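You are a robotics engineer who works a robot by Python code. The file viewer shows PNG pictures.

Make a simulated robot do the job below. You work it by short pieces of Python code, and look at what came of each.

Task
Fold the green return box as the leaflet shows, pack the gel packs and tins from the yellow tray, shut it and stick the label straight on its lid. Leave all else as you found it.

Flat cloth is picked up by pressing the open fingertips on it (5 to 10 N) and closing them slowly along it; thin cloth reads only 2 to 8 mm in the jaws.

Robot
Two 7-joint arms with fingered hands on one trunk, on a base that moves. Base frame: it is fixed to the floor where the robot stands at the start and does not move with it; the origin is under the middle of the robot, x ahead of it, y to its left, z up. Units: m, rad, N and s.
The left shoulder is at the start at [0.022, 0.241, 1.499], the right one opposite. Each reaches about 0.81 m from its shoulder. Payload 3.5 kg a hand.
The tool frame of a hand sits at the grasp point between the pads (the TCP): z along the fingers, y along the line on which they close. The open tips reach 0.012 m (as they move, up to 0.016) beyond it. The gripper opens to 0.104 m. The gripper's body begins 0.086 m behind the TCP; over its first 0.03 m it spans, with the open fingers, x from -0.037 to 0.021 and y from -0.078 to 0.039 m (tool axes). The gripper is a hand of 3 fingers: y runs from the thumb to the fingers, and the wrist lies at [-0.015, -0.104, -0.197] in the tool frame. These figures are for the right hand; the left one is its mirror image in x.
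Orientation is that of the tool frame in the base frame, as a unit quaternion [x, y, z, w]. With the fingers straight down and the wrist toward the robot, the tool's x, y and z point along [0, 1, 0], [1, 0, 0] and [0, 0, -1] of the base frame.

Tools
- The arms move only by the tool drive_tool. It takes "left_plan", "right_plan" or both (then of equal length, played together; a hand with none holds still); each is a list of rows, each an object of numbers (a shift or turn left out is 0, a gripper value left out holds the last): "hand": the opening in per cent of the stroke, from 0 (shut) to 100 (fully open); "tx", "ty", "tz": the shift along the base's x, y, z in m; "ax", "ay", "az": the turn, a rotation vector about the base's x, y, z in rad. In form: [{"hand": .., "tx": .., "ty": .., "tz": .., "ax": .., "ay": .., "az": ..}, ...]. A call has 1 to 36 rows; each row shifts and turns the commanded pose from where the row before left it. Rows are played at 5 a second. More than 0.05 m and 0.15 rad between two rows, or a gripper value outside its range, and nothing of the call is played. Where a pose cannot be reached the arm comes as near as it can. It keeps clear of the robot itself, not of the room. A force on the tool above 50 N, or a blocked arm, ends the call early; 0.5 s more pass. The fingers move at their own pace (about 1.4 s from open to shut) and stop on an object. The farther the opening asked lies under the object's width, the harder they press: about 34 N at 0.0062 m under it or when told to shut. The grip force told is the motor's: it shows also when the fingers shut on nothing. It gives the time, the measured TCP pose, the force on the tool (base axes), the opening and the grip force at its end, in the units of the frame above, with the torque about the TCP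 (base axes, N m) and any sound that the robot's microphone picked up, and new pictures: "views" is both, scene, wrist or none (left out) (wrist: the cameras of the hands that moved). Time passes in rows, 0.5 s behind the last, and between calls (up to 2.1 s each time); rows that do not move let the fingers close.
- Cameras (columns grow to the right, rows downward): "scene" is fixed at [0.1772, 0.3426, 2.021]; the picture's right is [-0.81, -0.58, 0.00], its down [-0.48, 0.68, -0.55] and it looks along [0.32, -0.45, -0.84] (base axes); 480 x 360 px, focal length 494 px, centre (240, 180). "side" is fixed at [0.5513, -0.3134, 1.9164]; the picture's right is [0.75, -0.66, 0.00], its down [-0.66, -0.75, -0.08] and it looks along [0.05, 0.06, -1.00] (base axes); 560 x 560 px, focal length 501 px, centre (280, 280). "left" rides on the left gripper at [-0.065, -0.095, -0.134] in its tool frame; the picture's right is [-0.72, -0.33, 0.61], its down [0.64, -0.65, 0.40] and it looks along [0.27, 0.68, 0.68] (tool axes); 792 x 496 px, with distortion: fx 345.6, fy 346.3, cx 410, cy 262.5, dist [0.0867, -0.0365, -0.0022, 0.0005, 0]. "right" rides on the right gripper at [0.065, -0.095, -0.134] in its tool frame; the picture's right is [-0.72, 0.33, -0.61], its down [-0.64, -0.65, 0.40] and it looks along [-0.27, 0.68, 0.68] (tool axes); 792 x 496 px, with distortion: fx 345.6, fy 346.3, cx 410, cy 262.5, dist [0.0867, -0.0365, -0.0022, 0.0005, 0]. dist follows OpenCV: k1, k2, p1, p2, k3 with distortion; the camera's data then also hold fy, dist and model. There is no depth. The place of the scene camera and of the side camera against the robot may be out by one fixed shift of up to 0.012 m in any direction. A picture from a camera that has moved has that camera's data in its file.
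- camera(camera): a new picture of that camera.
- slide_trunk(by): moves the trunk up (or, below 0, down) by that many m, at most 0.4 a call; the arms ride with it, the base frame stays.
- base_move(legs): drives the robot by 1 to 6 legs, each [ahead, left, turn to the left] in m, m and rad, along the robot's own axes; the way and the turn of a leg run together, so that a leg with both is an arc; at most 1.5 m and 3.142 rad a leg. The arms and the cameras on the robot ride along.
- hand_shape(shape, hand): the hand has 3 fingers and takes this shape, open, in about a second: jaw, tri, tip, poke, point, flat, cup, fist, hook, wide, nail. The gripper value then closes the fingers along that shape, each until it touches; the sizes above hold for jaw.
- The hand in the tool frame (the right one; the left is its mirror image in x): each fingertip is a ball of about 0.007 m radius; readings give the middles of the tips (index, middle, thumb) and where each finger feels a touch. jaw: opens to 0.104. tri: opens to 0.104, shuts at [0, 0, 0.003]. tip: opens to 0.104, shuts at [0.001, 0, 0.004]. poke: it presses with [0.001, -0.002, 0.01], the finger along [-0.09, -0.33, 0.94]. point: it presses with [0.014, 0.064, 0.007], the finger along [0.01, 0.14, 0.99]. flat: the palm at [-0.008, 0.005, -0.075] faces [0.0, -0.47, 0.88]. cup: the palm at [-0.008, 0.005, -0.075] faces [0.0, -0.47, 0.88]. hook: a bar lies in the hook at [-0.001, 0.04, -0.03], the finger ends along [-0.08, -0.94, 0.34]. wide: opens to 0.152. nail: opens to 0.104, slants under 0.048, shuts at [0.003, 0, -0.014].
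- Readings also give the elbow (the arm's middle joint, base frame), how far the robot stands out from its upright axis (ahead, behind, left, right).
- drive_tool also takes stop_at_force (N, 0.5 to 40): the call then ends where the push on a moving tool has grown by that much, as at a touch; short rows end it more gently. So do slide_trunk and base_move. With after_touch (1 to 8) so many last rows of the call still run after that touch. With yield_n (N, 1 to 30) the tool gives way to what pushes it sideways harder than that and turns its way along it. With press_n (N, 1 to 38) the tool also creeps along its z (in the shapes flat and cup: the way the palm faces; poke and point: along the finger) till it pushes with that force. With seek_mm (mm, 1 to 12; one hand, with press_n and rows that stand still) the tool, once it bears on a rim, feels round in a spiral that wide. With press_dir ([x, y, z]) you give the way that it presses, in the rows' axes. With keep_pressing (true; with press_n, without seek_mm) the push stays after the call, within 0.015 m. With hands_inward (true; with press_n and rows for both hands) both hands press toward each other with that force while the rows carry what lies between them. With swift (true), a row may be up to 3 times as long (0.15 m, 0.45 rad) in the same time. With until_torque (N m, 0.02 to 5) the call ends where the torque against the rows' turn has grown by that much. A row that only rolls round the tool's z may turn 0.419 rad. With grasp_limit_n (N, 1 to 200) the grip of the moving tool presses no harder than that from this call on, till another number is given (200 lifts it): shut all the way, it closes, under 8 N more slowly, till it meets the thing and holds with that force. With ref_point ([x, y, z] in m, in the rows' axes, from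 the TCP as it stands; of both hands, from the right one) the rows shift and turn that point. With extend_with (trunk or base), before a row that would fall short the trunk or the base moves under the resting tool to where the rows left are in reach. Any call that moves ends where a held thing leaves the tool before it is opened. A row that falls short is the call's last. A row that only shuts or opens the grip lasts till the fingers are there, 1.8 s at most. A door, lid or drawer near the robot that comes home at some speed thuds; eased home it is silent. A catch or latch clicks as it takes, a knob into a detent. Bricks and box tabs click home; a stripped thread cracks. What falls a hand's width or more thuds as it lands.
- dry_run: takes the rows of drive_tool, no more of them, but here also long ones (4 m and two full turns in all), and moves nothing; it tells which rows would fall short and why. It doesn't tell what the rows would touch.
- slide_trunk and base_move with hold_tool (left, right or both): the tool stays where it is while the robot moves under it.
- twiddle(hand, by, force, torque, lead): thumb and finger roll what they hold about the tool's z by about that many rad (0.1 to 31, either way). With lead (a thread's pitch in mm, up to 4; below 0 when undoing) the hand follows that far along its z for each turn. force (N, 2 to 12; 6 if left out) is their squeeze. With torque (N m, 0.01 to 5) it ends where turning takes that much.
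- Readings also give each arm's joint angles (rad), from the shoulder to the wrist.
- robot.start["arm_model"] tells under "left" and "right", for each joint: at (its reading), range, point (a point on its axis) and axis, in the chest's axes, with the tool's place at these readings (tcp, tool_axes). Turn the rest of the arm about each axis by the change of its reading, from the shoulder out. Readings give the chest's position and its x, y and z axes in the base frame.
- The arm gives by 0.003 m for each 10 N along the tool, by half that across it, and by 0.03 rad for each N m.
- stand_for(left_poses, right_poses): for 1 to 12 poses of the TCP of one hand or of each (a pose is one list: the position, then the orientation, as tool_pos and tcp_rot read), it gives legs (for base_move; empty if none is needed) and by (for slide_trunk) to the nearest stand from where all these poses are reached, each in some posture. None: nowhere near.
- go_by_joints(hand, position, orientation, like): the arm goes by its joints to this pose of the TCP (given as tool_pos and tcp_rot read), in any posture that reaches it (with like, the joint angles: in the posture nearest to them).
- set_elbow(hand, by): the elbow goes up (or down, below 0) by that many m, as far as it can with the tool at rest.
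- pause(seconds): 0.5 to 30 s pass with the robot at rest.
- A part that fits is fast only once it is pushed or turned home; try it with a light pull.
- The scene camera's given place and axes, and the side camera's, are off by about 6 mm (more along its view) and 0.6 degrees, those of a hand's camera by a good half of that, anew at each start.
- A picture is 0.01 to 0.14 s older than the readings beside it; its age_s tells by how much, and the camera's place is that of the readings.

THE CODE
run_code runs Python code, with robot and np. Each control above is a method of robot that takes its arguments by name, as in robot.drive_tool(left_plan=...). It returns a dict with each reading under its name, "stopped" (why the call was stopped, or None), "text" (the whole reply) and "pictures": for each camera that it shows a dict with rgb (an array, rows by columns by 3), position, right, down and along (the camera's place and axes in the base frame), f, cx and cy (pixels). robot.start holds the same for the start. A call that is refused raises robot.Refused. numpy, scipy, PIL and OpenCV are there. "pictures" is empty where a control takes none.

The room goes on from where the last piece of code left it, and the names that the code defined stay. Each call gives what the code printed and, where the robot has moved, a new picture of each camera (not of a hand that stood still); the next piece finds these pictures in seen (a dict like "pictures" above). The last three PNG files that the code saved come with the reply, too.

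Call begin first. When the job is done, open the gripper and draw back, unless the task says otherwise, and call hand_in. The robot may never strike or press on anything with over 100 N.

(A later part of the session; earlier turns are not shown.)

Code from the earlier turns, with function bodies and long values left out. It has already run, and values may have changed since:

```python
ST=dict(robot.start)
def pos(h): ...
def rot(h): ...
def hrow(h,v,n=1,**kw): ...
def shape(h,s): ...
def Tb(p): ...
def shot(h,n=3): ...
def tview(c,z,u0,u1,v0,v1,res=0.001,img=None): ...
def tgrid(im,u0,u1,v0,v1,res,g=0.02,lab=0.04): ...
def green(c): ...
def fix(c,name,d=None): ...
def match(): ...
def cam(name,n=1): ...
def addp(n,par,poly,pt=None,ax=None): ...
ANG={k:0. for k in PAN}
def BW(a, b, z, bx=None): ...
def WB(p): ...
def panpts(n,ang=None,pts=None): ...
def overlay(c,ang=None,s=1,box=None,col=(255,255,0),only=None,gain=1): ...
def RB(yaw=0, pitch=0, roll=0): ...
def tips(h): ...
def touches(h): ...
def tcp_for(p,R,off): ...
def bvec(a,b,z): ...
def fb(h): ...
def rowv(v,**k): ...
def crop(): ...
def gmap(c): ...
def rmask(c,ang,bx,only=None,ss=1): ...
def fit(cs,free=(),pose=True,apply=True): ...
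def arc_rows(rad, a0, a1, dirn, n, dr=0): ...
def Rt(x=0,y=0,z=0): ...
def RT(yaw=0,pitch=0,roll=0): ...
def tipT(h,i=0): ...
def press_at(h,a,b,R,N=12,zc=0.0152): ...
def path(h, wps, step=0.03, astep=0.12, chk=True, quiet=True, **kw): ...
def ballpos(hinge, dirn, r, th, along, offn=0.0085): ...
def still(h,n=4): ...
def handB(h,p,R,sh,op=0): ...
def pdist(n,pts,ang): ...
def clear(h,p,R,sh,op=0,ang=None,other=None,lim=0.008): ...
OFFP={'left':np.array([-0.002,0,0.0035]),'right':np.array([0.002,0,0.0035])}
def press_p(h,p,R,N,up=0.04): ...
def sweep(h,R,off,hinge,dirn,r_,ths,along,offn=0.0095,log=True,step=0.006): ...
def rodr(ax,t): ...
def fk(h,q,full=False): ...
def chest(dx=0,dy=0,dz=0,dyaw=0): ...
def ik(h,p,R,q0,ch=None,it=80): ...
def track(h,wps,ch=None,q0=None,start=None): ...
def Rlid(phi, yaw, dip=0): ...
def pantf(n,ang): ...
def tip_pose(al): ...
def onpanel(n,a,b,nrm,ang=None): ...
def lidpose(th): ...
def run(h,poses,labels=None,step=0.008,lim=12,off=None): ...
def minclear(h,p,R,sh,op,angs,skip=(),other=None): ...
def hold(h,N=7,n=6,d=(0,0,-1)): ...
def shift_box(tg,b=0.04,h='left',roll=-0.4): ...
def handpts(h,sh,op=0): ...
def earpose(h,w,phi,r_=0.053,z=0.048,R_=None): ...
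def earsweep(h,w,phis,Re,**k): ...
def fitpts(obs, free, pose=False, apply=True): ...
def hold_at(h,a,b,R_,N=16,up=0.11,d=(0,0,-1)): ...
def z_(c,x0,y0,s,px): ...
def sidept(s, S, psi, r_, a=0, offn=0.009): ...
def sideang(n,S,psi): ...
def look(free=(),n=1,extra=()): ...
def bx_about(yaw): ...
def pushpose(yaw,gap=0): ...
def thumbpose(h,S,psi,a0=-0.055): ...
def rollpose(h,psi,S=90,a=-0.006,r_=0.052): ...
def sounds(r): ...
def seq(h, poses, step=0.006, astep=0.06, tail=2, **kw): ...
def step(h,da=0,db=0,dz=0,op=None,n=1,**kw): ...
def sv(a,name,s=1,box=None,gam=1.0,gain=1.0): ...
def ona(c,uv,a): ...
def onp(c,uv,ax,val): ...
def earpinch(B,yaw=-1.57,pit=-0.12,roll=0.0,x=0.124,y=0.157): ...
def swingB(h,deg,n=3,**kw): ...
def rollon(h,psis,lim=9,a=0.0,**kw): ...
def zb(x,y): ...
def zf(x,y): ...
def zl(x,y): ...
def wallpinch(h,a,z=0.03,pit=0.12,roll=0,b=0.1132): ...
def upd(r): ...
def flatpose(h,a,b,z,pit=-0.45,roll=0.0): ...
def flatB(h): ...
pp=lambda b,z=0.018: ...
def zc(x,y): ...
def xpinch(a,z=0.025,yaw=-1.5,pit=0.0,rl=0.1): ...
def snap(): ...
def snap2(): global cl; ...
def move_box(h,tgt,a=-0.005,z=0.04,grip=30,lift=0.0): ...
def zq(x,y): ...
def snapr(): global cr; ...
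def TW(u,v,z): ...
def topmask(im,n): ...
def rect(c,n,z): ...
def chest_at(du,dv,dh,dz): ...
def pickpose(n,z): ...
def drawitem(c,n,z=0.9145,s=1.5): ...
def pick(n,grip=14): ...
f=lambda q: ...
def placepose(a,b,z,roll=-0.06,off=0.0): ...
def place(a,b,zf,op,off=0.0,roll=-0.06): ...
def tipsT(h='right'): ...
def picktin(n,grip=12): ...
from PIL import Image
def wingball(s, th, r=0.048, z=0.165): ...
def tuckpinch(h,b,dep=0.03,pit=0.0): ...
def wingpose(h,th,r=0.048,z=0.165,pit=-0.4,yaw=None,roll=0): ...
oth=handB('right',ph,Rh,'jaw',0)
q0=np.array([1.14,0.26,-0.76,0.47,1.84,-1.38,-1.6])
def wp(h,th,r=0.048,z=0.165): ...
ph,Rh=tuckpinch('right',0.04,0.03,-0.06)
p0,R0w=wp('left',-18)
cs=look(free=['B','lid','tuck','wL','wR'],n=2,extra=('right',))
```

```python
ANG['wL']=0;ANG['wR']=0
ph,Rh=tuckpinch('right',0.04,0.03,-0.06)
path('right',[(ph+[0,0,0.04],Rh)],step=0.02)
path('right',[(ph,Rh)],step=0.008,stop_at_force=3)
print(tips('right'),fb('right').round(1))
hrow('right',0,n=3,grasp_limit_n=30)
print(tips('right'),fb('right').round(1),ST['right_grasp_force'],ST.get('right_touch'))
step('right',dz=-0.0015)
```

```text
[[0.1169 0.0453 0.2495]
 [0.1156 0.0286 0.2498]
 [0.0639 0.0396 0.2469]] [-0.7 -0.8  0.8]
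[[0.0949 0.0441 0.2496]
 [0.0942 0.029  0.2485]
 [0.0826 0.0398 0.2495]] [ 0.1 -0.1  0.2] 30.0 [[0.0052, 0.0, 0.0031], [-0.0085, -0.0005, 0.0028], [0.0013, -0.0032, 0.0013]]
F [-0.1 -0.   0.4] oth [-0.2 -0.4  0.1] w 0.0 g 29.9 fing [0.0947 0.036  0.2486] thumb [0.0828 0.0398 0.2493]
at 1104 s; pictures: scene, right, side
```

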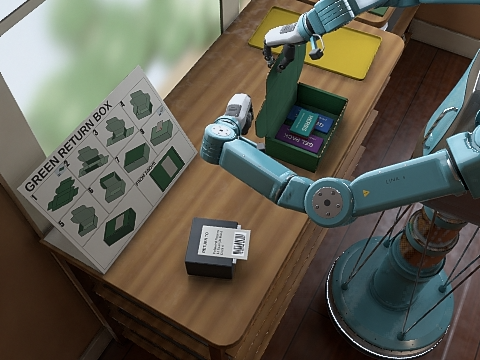

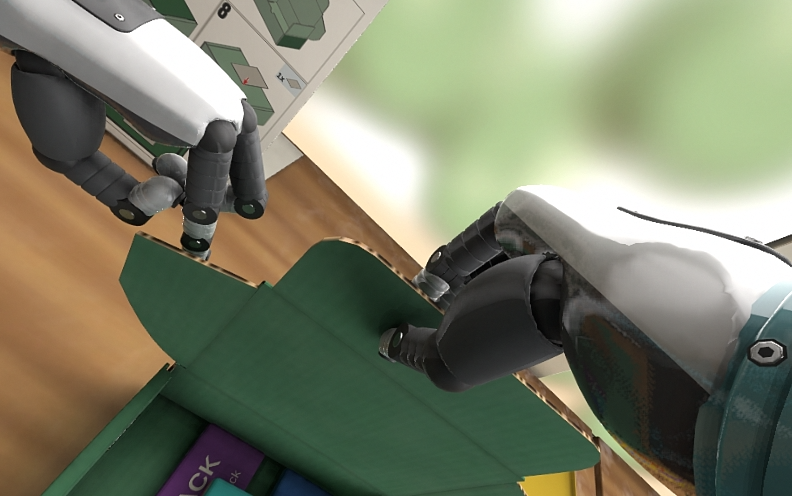

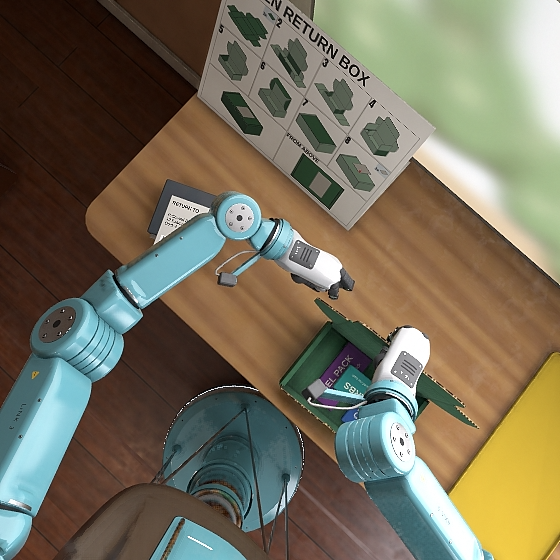

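```python
for i in range(6):
    step('right',dz=-0.0015)
    if fb('right')[2]>4.3: break
seq('left',[wp('left',th)+(None,) for th in (-5,5,15,25,35,45,55)],step=0.006)
print(fb('right').round(1),ST['right_wrist_torque'])
ANG['wL']=55
cs=look(free=['lid','tuck','wL'],n=1,extra=('right','left'))
Image.fromarray(overlay(cs[2],s=1.5,gain=1.3)).save('a.png')
```

```text
F [ 0.3 -0.3  2.8] oth [-0.  -0.6 -0.3] w 0.0 g 29.7 fing [0.0956 0.0368 0.2485] thumb [0.0838 0.0406 0.2492]  
F [0.3 0.3 4.5] oth [-0.1  0.1 -0. ] w 0.0 g 29.4 fing [0.0952 0.0359 0.2479] thumb [0.0827 0.0399 0.2489]  
F [2.1 1.5 0.7] other [-0.9  0.2  4.7] w 0.0001 grip 0.1 touch [[-0.0061, 0.0052, 0.0055], None, None]
[[0.0498 0.1393 0.1671]
 [0.0567 0.1727 0.205 ]
 [0.0416 0.1661 0.2031]]
[-0.9  0.2  4.7] [-0.03, 0.07, 0.08]
{'u': -0.0733, 'v': -0.0275, 'yaw': 0.0954} {'lid': -0.2, 'tuck': -4.6, 'wL': 48.9} -156919 -156919
at 1109 s; pictures: scene, left, side, a.png
```

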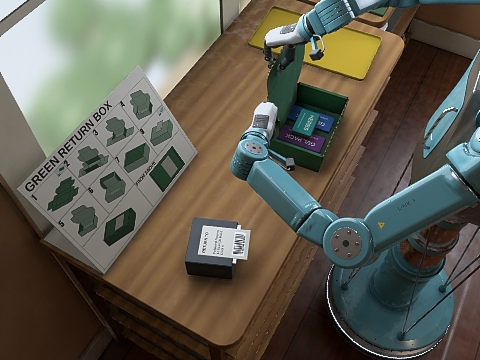

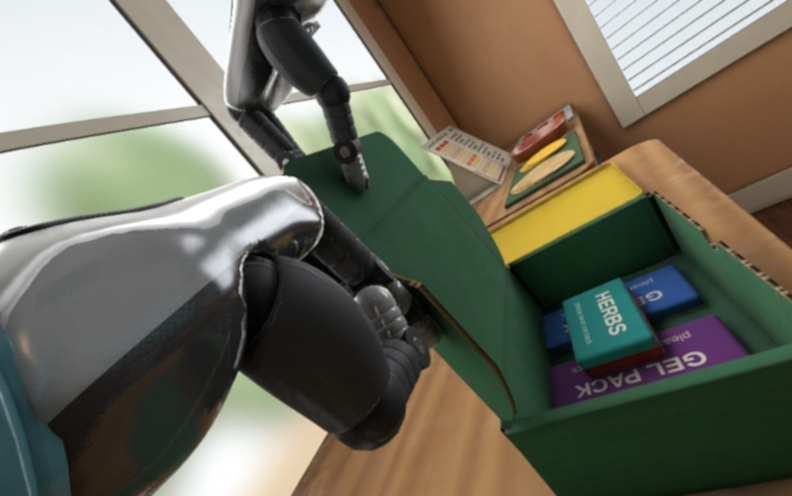

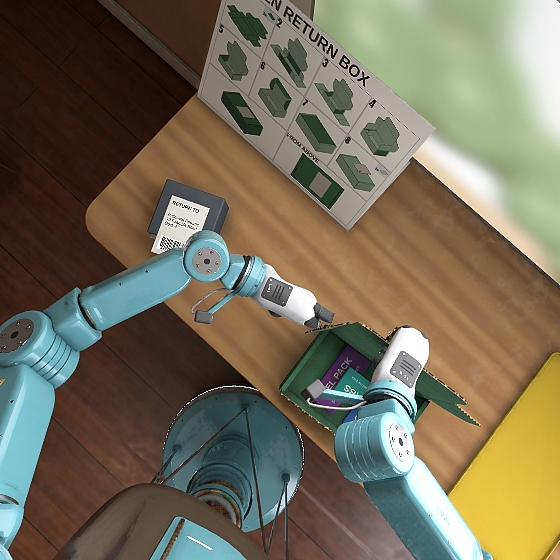

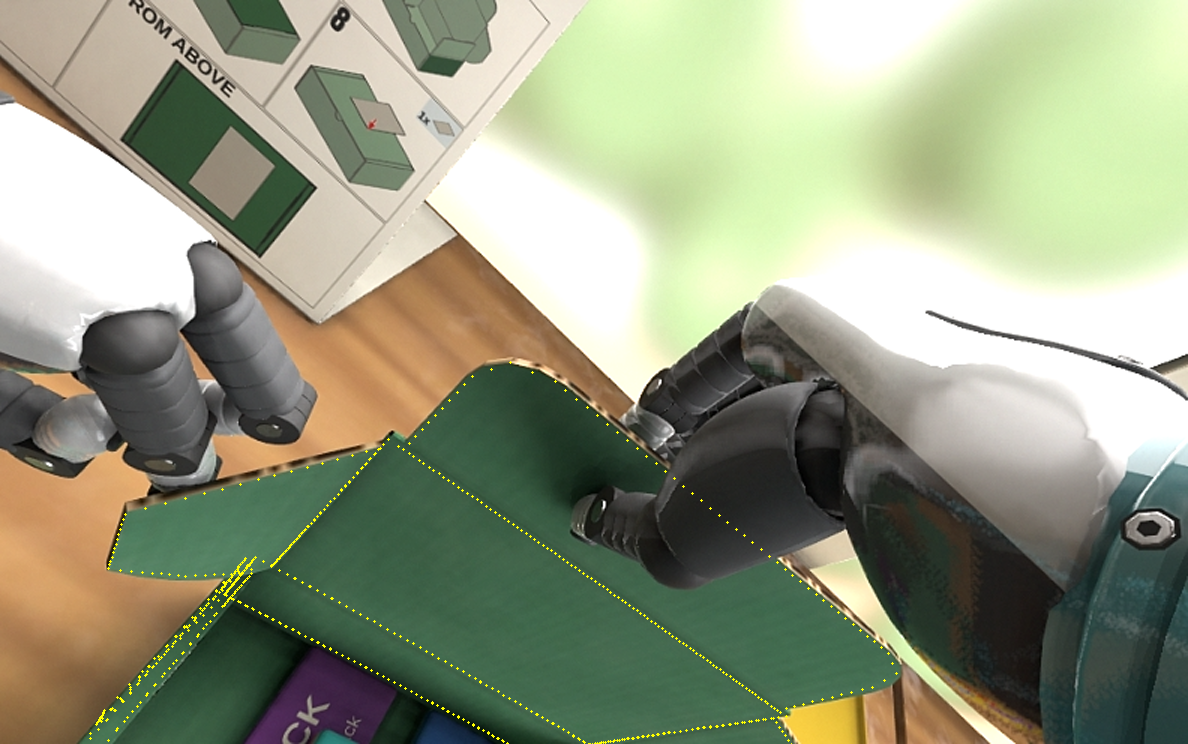

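```python
seq('left',[wp('left',th)+(None,) for th in (60,70,80,90,100)],step=0.006)
print(fb('right').round(1),ST['right_wrist_torque'])
ANG['wL']=98
cs=look(free=['lid','tuck','wL'],n=1,extra=('right','left'))
Image.fromarray(overlay(cs[2],s=1.5,gain=1.3)).save('a.png')
```

```text
F [0.4 1.9 1.6] other [-0.3  0.6  3.8] w 0.0001 grip 0.1 touch [[-0.006, 0.0032, 0.0023], [0.0118, 0.0245, -0.0233], None]
[[0.0329 0.1111 0.1649]
 [0.0383 0.1401 0.2029]
 [0.0234 0.1335 0.1999]]
[-0.3  0.6  3.8] [0.0, 0.01, 0.1]
{'u': -0.0747, 'v': -0.0288, 'yaw': 0.1062} {'lid': -0.7, 'tuck': -5.6, 'wL': 101.2} -134672 -134672
at 1112 s; pictures: scene, left, side, a.png
```

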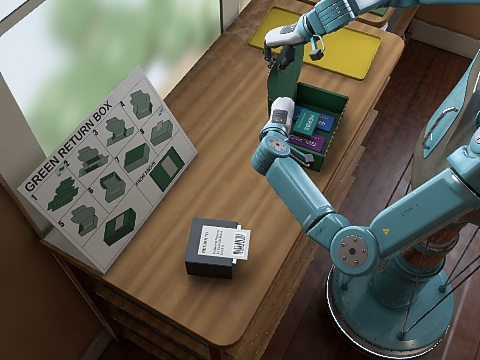

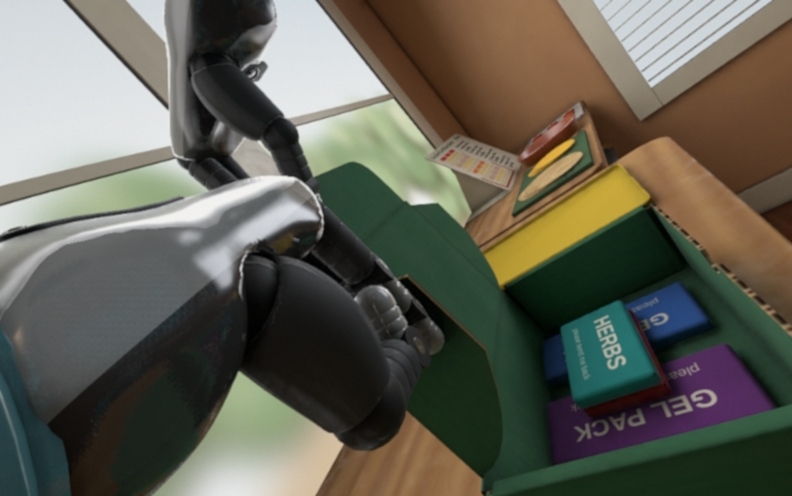

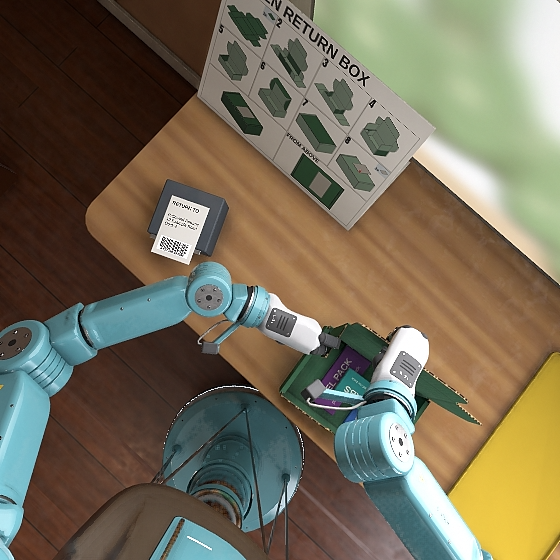

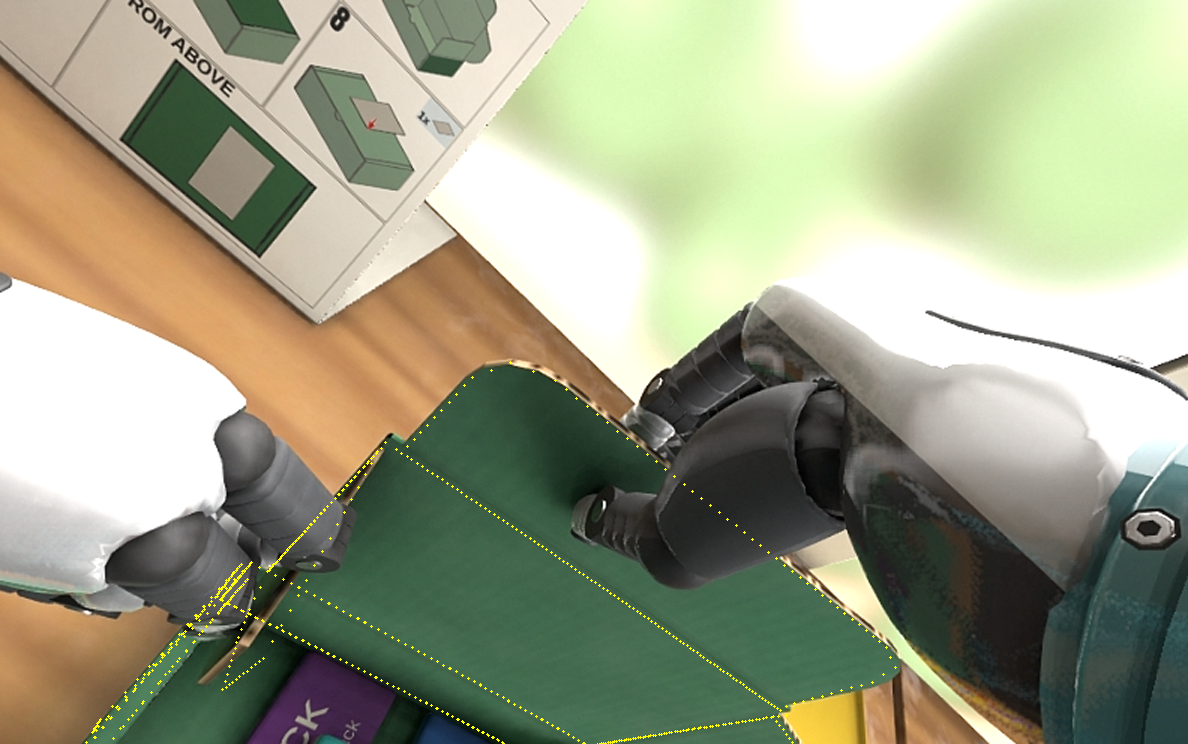

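```python
def wp2(h,th,r=0.048,z=0.174):
    return wingpose(h,th,r,z,pit=-0.65,yaw=1.3,roll=0.15)
oth=handB('right',pos('right'),rot('right'),'jaw',0)
for th in (100,115,125,135):
    print(th,clear('left',*wp2('left',th),'poke',0,dict(ANG,wL=th),oth,lim=0.008))
seq('left',[wp2('left',th)+(None,) for th in (98,106,114,122,128)],step=0.006)
print(fb('right').round(1),ST['right_wrist_torque'])
ANG['wL']=124
cs=look(free=['lid','tuck','wL'],n=1,extra=('right','left'))
Image.fromarray(overlay(cs[2],s=1.5,gain=1.3)).save('a.png')
```

```text
100 ['idx2-wL -0.0']
115 ['idx2-wL -0.1']
125 ['idx2-wL -0.1']
135 ['idx2-wL -0.1']
F [-0.8  2.  -0.7] other [0.5 0.4 4.1] w 0.0001 grip 0.1 touch [[-0.0007, -0.0012, 0.0026], None, None]
[[0.0395 0.0884 0.1737]
 [0.0405 0.1151 0.2142]
 [0.0264 0.1086 0.2085]]
[0.5 0.4 4.1] [-0.02, 0.02, 0.09]
{'u': -0.0734, 'v': -0.0281, 'yaw': 0.1027} {'lid': -0.4, 'tuck': -5.5, 'wL': 125.8} -123683 -123683
at 1115 s; pictures: scene, left, side, a.png
```

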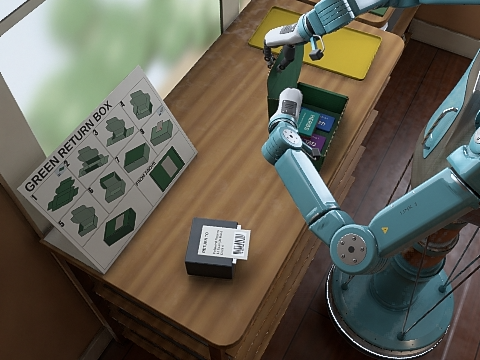

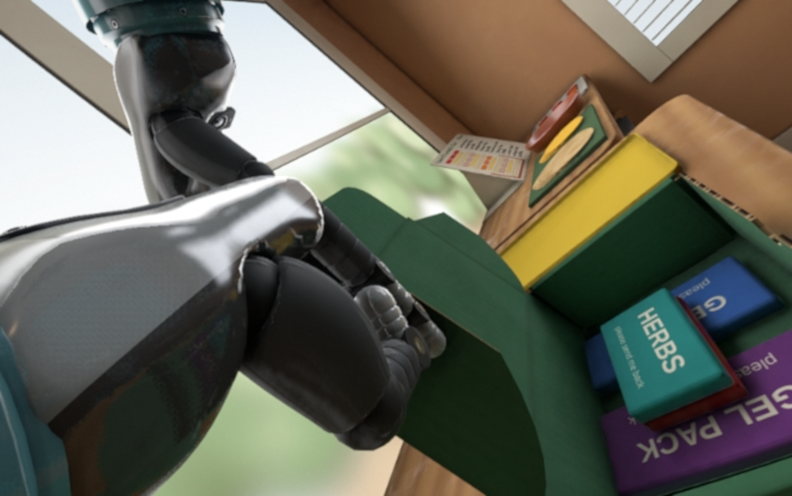

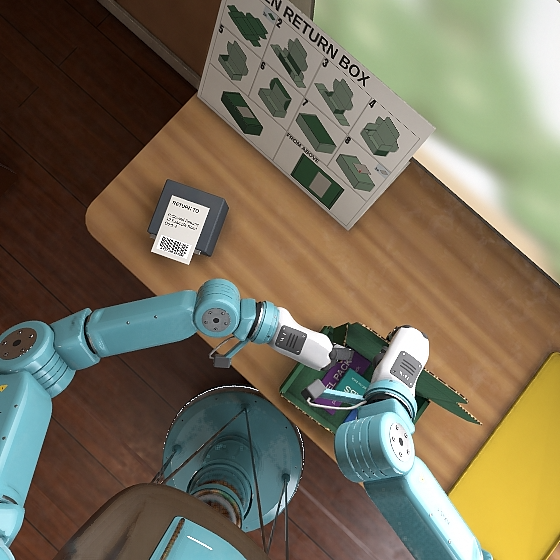

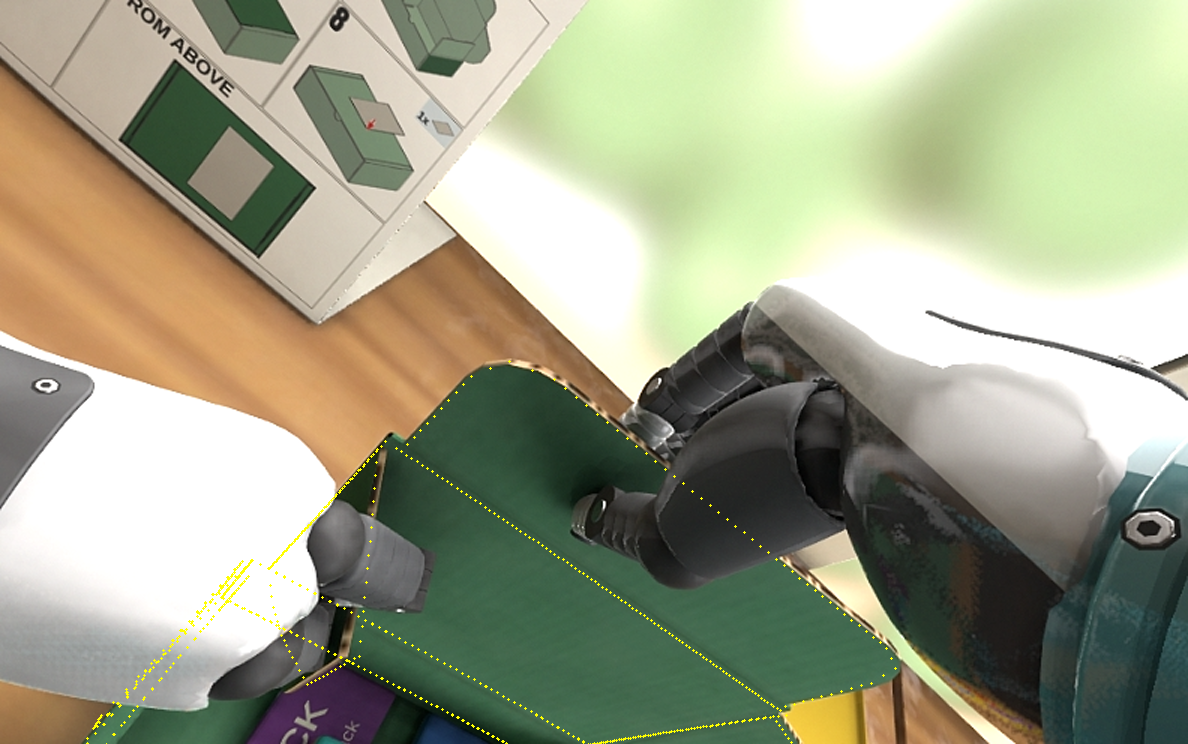

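```python
upd(robot.pause(seconds=4))
seq('left',[wp2('left',th)+(None,) for th in (115,100,85,70,55)],step=0.008)
upd(robot.pause(seconds=1))
ANG['wL']=85
cs=look(free=['lid','tuck','wL'],n=1,extra=('right','left'))
Image.fromarray(overlay(cs[2],s=1.5,gain=1.3)).save('a.png')
```

```text
F [-0.   0.  -0.1] other [ 0.2 -0.6  4. ] w 0.0001 grip 0.0 touch None
[[0.0514 0.1405 0.1766]
 [0.0479 0.1747 0.2143]
 [0.0338 0.1681 0.2085]]
{'u': -0.0755, 'v': -0.0296, 'yaw': 0.1109} {'lid': -1.1, 'tuck': -5.8, 'wL': 88.9} -146005 -146005
at 1123 s; pictures: scene, left, side, a.png
```

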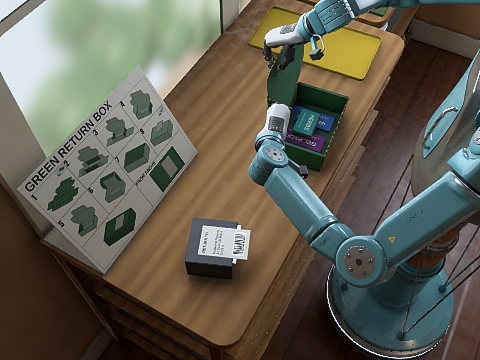

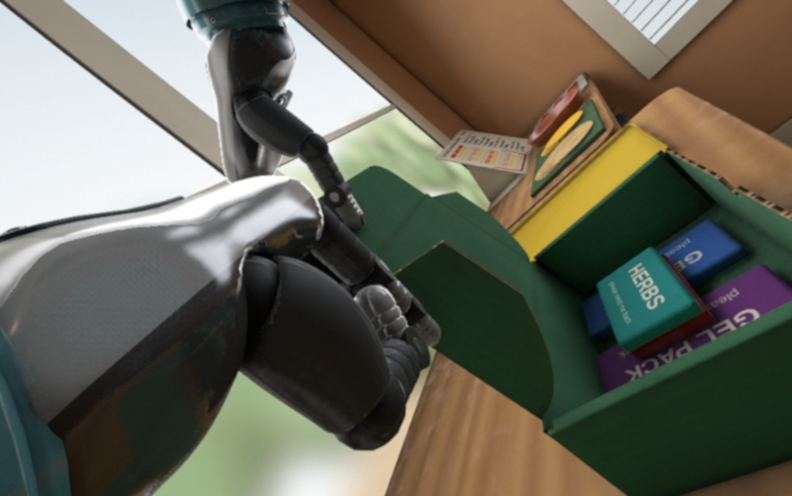

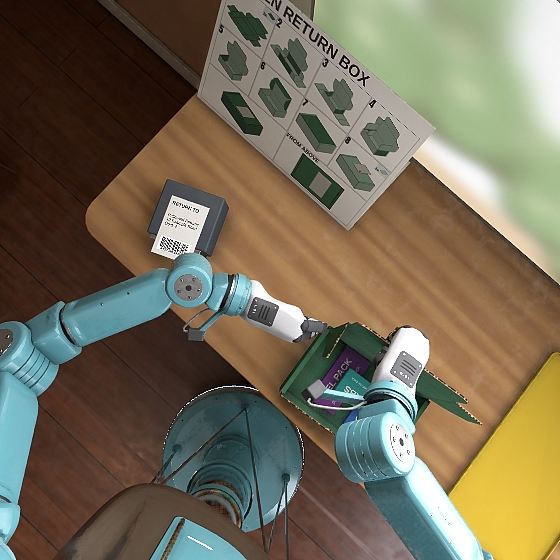

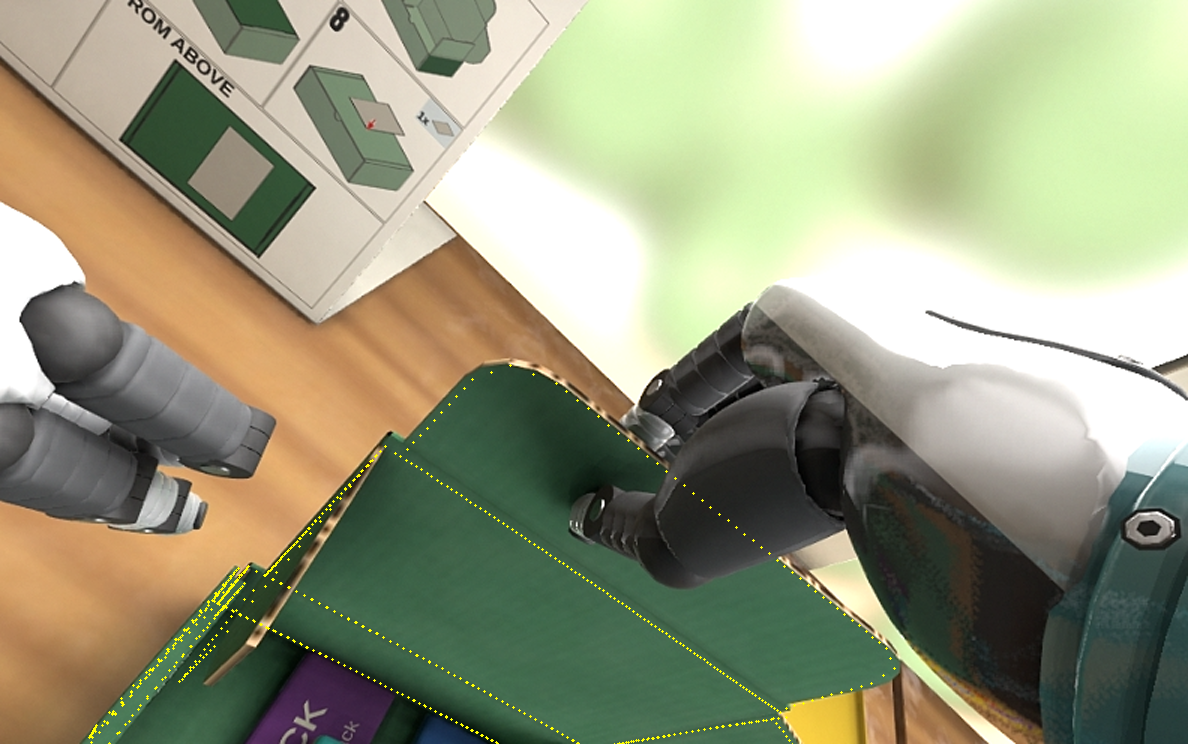

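```python
path('left',[(pos('left')+bvec(0,0.08,0.03),None)])
step('right',dz=0.004)
hrow('right',35,n=2,grasp_limit_n=200)
path('right',[(pos('right')+[0,0,0.08],None)],step=0.02)
cs=look(free=['B','lid','tuck','wL','wR'],n=2,extra=('right','left'))
Image.fromarray(overlay(cs[2],s=1.5,gain=1.3)).save('a.png')
p0,R0w=wp('right',-18)
ph,Rh=tuckpinch('left',-0.04,0.03,-0.06)
track('right',[(BW(0.06,-0.15,0.34),RB(0.6,-0.2)),(BW(0.1,-0.22,0.27),R0w),(p0+bvec(0,-0.04,0.02),R0w),(p0,R0w)])
track('left',[(BW(0.03,0.15,0.34),RB(-0.6,-0.2)),(ph+[0,0,0.075],Rh),(ph,Rh)])
```

```text
F [ 0.1 -0.5 -0.1] oth [ 0.3  0.2 -0.1] w 0.0 g 29.8 fing [0.1012 0.036  0.2472] thumb [0.0902 0.0393 0.2484]  
{'u': -0.0745, 'v': -0.0279, 'yaw': 0.0844} {'B': 87.0, 'lid': -1.5, 'tuck': -2.0, 'wL': 91.0, 'wR': 1.2} -101006 -101006
  err 0.000 [ 1.12  0.92 -0.84  1.99  1.18 -1.18  0.31] elbow [-0.26 -0.47  1.3 ]
  err 0.000 [ 1.08  0.69 -0.7   0.9   2.08 -1.48 -1.19] elbow [-0.23 -0.42  1.27]
  err 0.000 [ 1.02  0.54 -0.73  0.7   2.05 -1.42 -1.38] elbow [-0.22 -0.38  1.25]
  err 0.000 [ 0.97  0.5  -0.75  0.76  2.03 -1.33 -1.36] elbow [-0.22 -0.37  1.23]
  err 0.000 [ 1.15  0.78 -0.9   2.17  0.98 -1.33  0.62] elbow [-0.29  0.43  1.29]
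  err 0.000 [ 1.39 -0.08 -1.16  1.37  0.56 -1.72  1.18] elbow [-0.2   0.19  1.33]
  err 0.000 [ 1.26 -0.05 -1.25  1.37  0.48 -1.61  1.24] elbow [-0.21  0.2   1.29]
at 1128 s; pictures: scene, right, left, side, a.png
```

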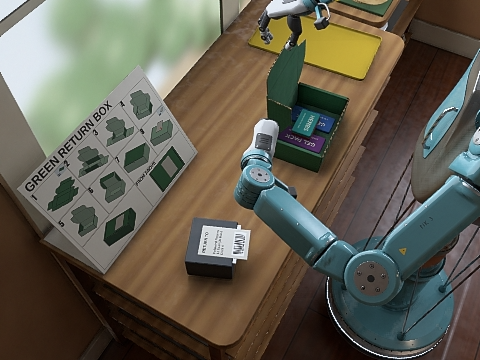

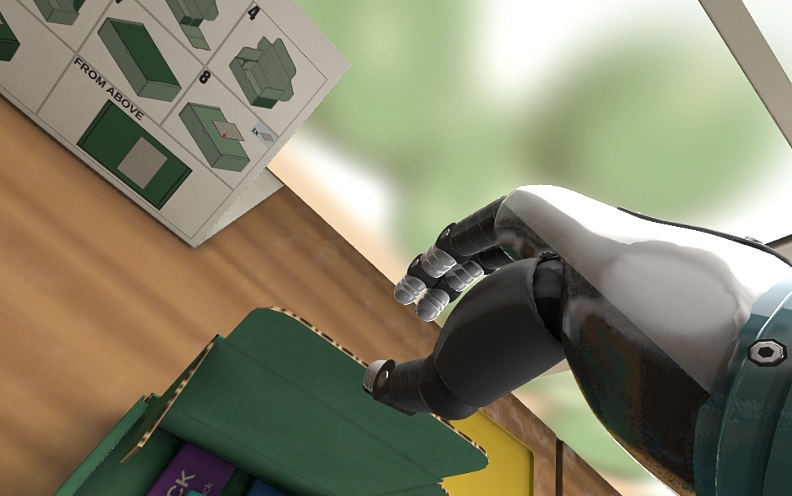

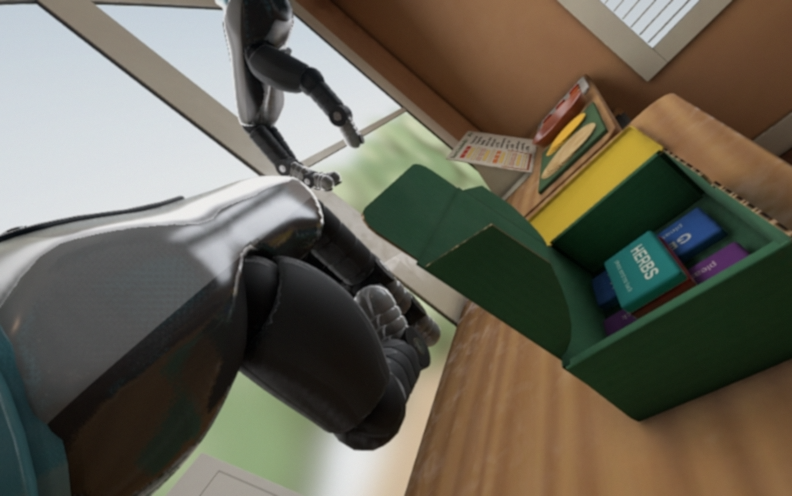

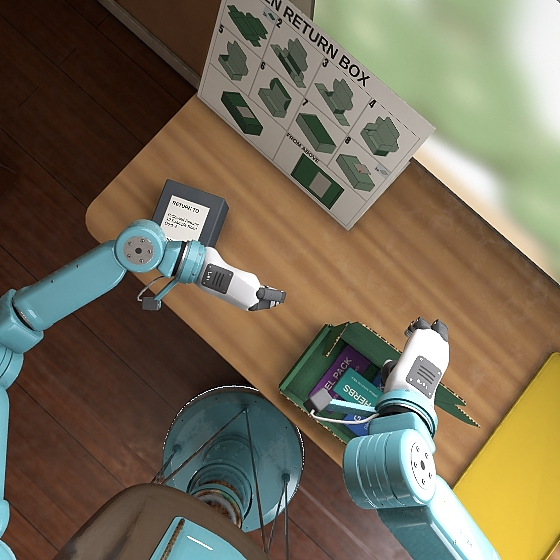

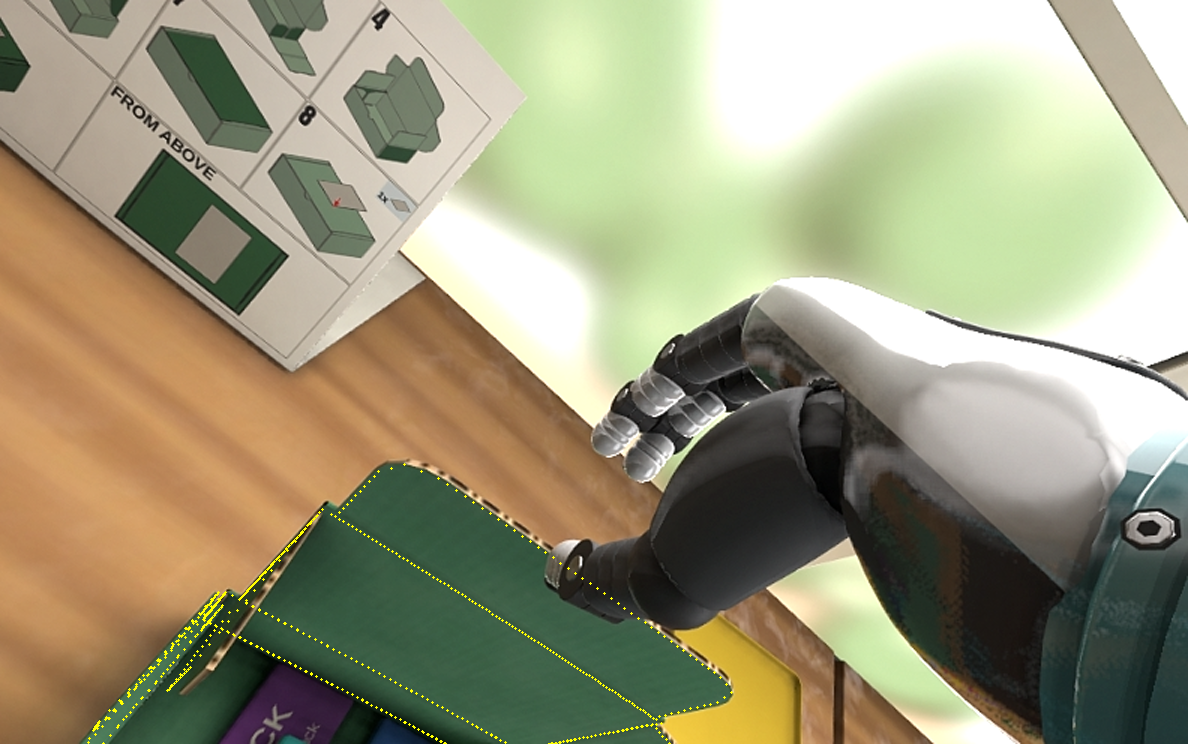

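```python
ANG['wR']=0
path('right',[(BW(0.06,-0.15,0.34),RB(0.6,-0.2)),(BW(0.1,-0.23,0.28),R0w)])
shape('right','poke'); hrow('right',0)
path('right',[(p0+bvec(0,-0.04,0.02),R0w),(p0,R0w)])
path('left',[(BW(0.03,0.2,0.33),None)])
shape('left','jaw'); hrow('left',35)
path('left',[(BW(0.05,0.13,0.34),RB(-0.6,-0.2)),(ph+[0,0,0.075],Rh)])
cs=look(free=['B','lid','tuck','wL','wR'],n=2,extra=('right','left'))
print(tips('left'),tips('right'))
Image.fromarray(overlay(cs[2],s=1.5,gain=1.3)).save('a.png')
```

```text
{'u': -0.0748, 'v': -0.0259, 'yaw': 0.0858} {'B': 86.7, 'lid': -1.5, 'tuck': -1.3, 'wL': 90.2, 'wR': 0.7} -135068 -135068
[[ 0.1181 -0.0498  0.3281]
 [ 0.1188 -0.0322  0.3275]
 [ 0.0677 -0.0433  0.3253]] [[ 0.1092 -0.1496  0.1674]
 [ 0.1197 -0.1816  0.2056]
 [ 0.1059 -0.1737  0.2034]]
at 1143 s; pictures: scene, right, left, side, a.png
```

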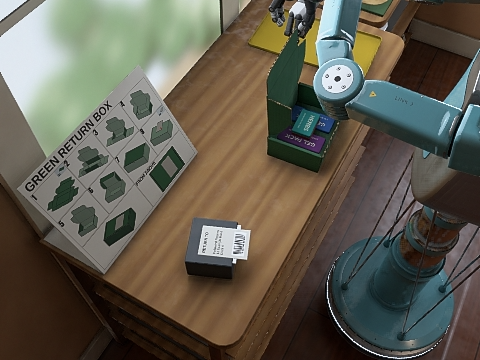

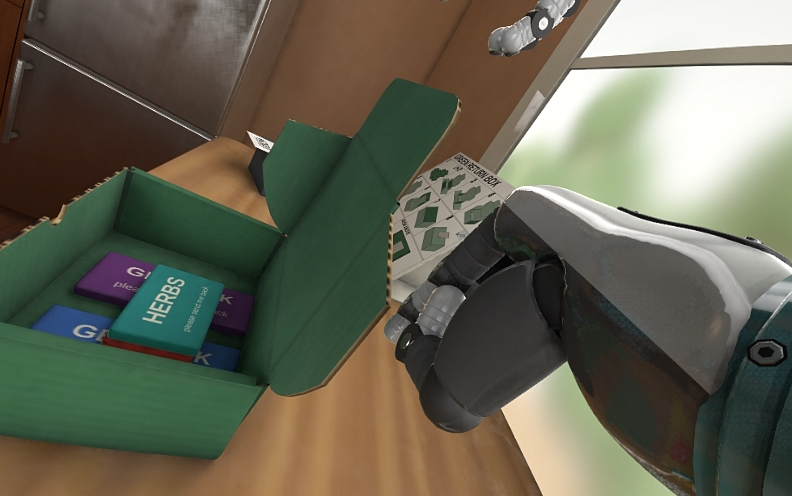

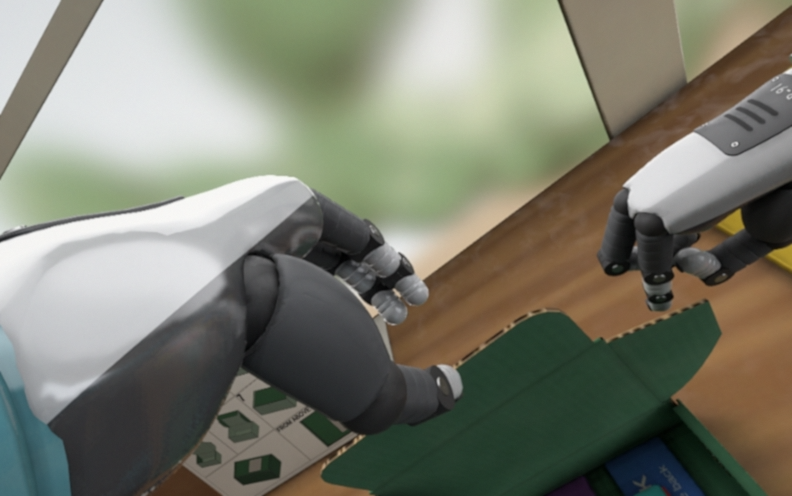

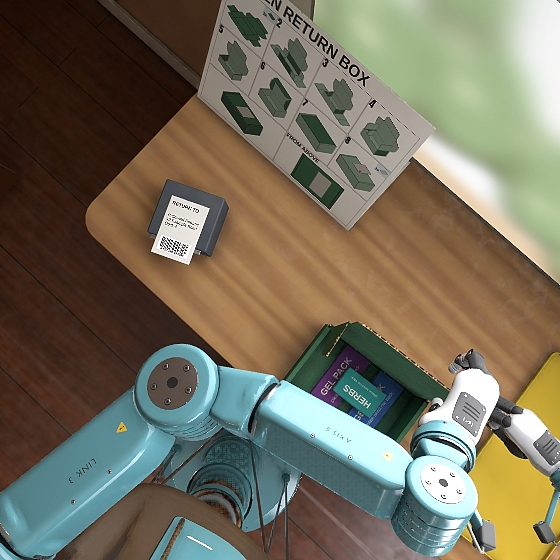

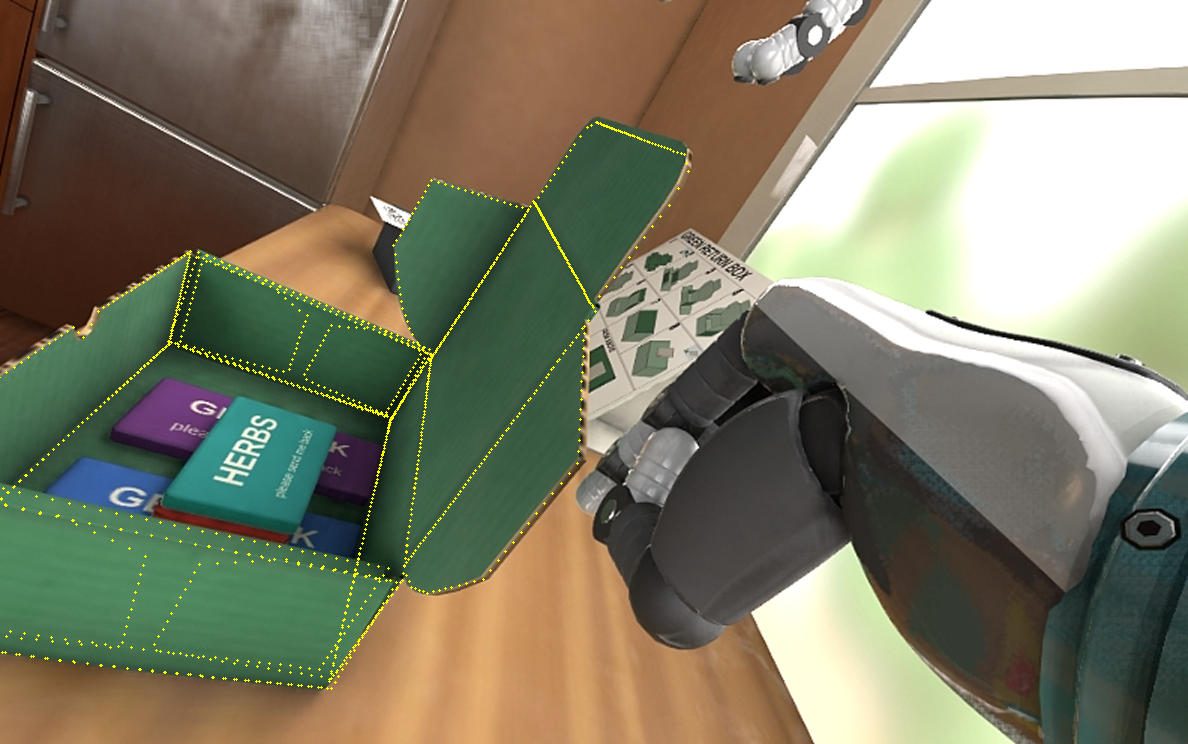

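```python
ANG['wR']=0
ph,Rh=tuckpinch('left',-0.04,0.03,-0.06)
path('left',[(ph+[0,0,0.04],Rh)],step=0.02)
path('left',[(ph,Rh)],step=0.008,stop_at_force=3)
print(tips('left'),fb('left').round(1))
hrow('left',0,n=3,grasp_limit_n=30)
print(tips('left'),fb('left').round(1),ST['left_grasp_force'])
for i in range(6):
    step('left',da=-0.001,dz=-0.0015)
    if fb('left')[2]>4.3: break
seq('right',[wp('right',th)+(None,) for th in (-5,5,15,25,35,45,55)],step=0.006)
ANG['wR']=50
cs=look(free=['lid','tuck','wR'],n=1,extra=('right','left'))
Image.fromarray(overlay(cs[3],s=1.5,gain=1.5)).save('a.png')
```

```text
[[ 0.1181 -0.045   0.2515]
 [ 0.1188 -0.0274  0.2509]
 [ 0.0677 -0.0385  0.2485]] [-0.7 -0.7  1. ]
[[ 0.098  -0.0448  0.2505]
 [ 0.098  -0.0298  0.2497]
 [ 0.0861 -0.0395  0.2498]] [-0.1 -0.2  0.2] 30.3
F [ 0.5 -0.6  0.6] oth [0.1 0.2 0.2] w 0.0 g 29.6 fing [ 0.0966 -0.0368  0.2494] thumb [ 0.0842 -0.0395  0.2499]  
F [ 0.  -0.8  3.6] oth [ 0.6 -0.  -0.1] w 0.0 g 29.3 fing [ 0.0967 -0.0368  0.2492] thumb [ 0.0843 -0.0395  0.2497]  
F [ 0.4 -0.2  5.4] oth [ 0.  -0.3  0.1] w 0.0 g 30.2 fing [ 0.094  -0.0371  0.2491] thumb [ 0.0816 -0.0398  0.2496]  
F [ 1.3 -1.9 -0.3] other [-0.3  0.5  6.1] w 0.0 grip 0.1 touch [[0.0058, 0.0016, 0.0082], None, None]
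[[ 0.0518 -0.1414  0.1659]
 [ 0.0584 -0.1746  0.204 ]
 [ 0.0451 -0.1664  0.2007]]
{'u': -0.073, 'v': -0.0256, 'yaw': 0.084} {'lid': 0.6, 'tuck': -2.5, 'wR': 48.8} -161016 -161016
at 1155 s; pictures: scene, right, left, side, a.png
```

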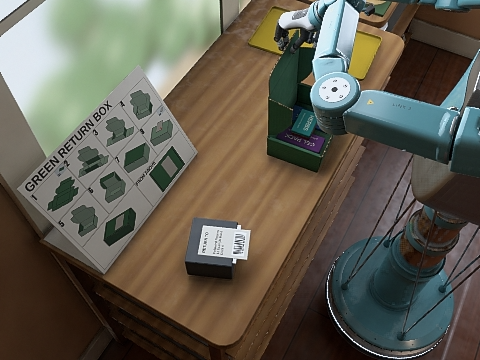

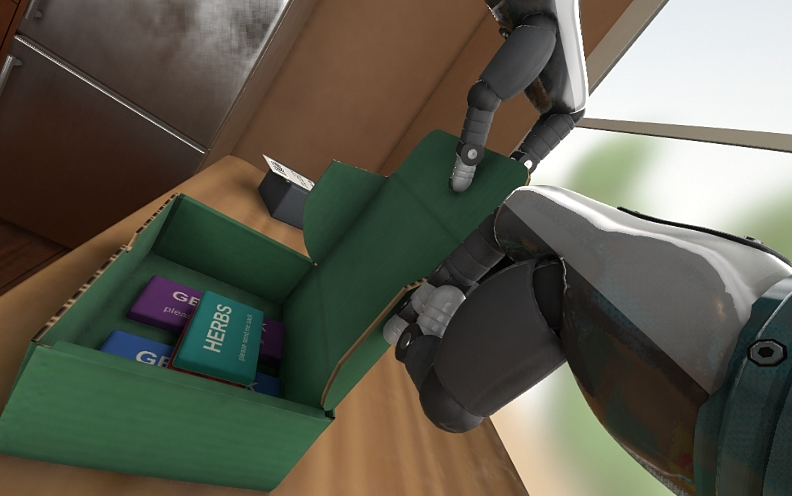

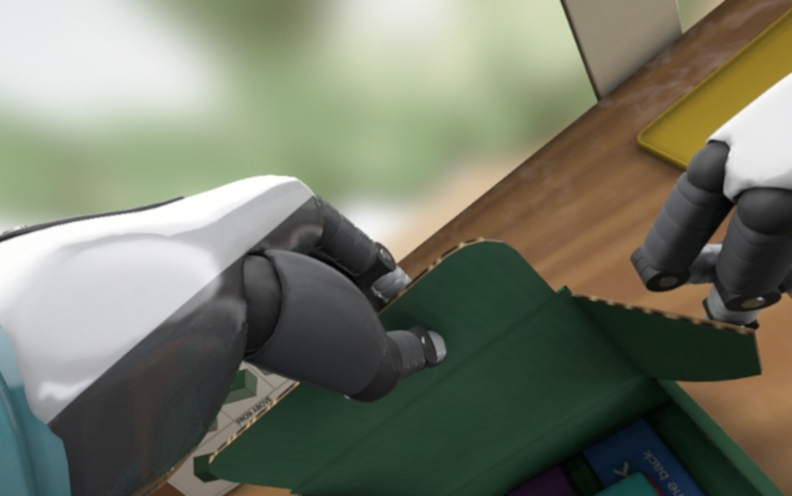

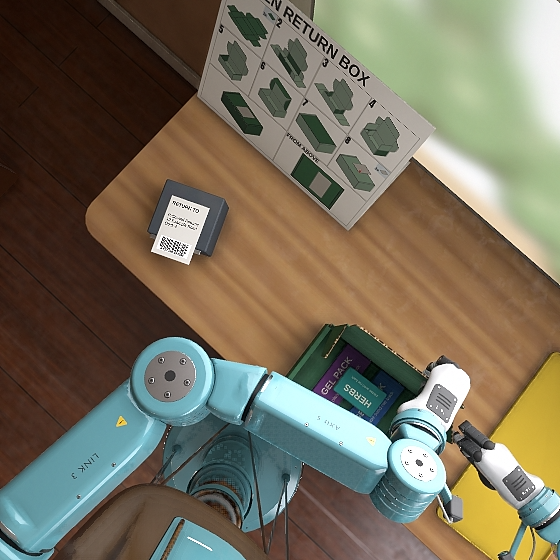

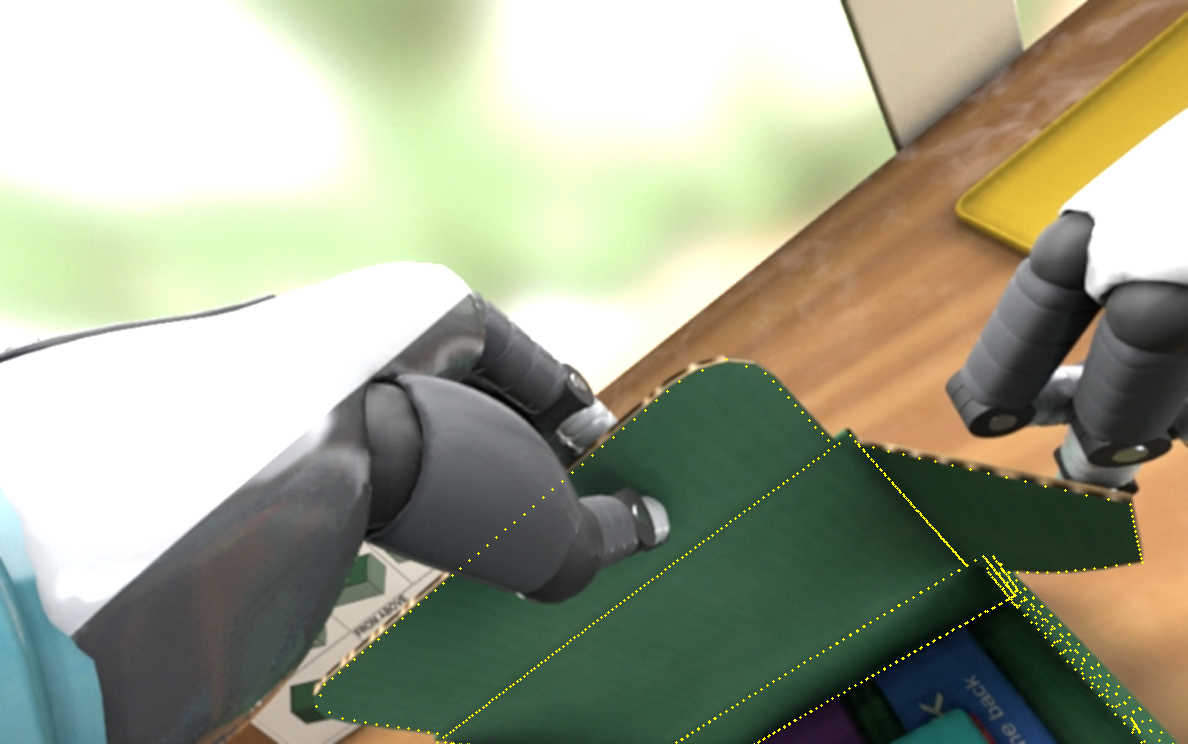

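```python
seq('right',[wp('right',62)+(None,)]+[wp2('right',th)+(None,) for th in (72,82,92,102,112,123)],step=0.006)
ANG['wR']=118
cs=look(free=['lid','tuck','wR'],n=1,extra=('right','left'))
Image.fromarray(overlay(cs[3],s=1.5,gain=1.5)).save('b.png')
upd(robot.pause(seconds=3))
seq('right',[wp2('right',th)+(None,) for th in (110,97,85,70,55)],step=0.008)
upd(robot.pause(seconds=1))
ANG['wR']=87
cs=look(free=['lid','tuck','wR','wL'],n=1,extra=('right','left'))
Image.fromarray(overlay(cs[3],s=1.5,gain=1.5)).save('a.png')
```

```text
F [-0.7 -1.7  0.6] other [0.7 0.4 5.6] w 0.0 grip 0.0 touch [[-0.0032, 0.0013, 0.0088], None, None]
[[ 0.0353 -0.0898  0.1766]
 [ 0.0327 -0.1213  0.2145]
 [ 0.0201 -0.1139  0.2066]]
{'u': -0.0734, 'v': -0.0261, 'yaw': 0.085} {'lid': 0.6, 'tuck': -2.9, 'wR': 121.0} -141063 -141063
F [ 0.1  0.1 -0.1] other [0.4 0.3 5.4] w 0.0 grip 0.0 touch None
[[ 0.049  -0.1388  0.1778]
 [ 0.0452 -0.1716  0.2169]
 [ 0.0325 -0.1642  0.209 ]]
{'u': -0.0731, 'v': -0.0243, 'yaw': 0.0831} {'lid': 0.8, 'tuck': -3.0, 'wR': 91.9, 'wL': 91.3} -155154 -155154
at 1166 s; pictures: scene, right, side, b.png, a.png
```

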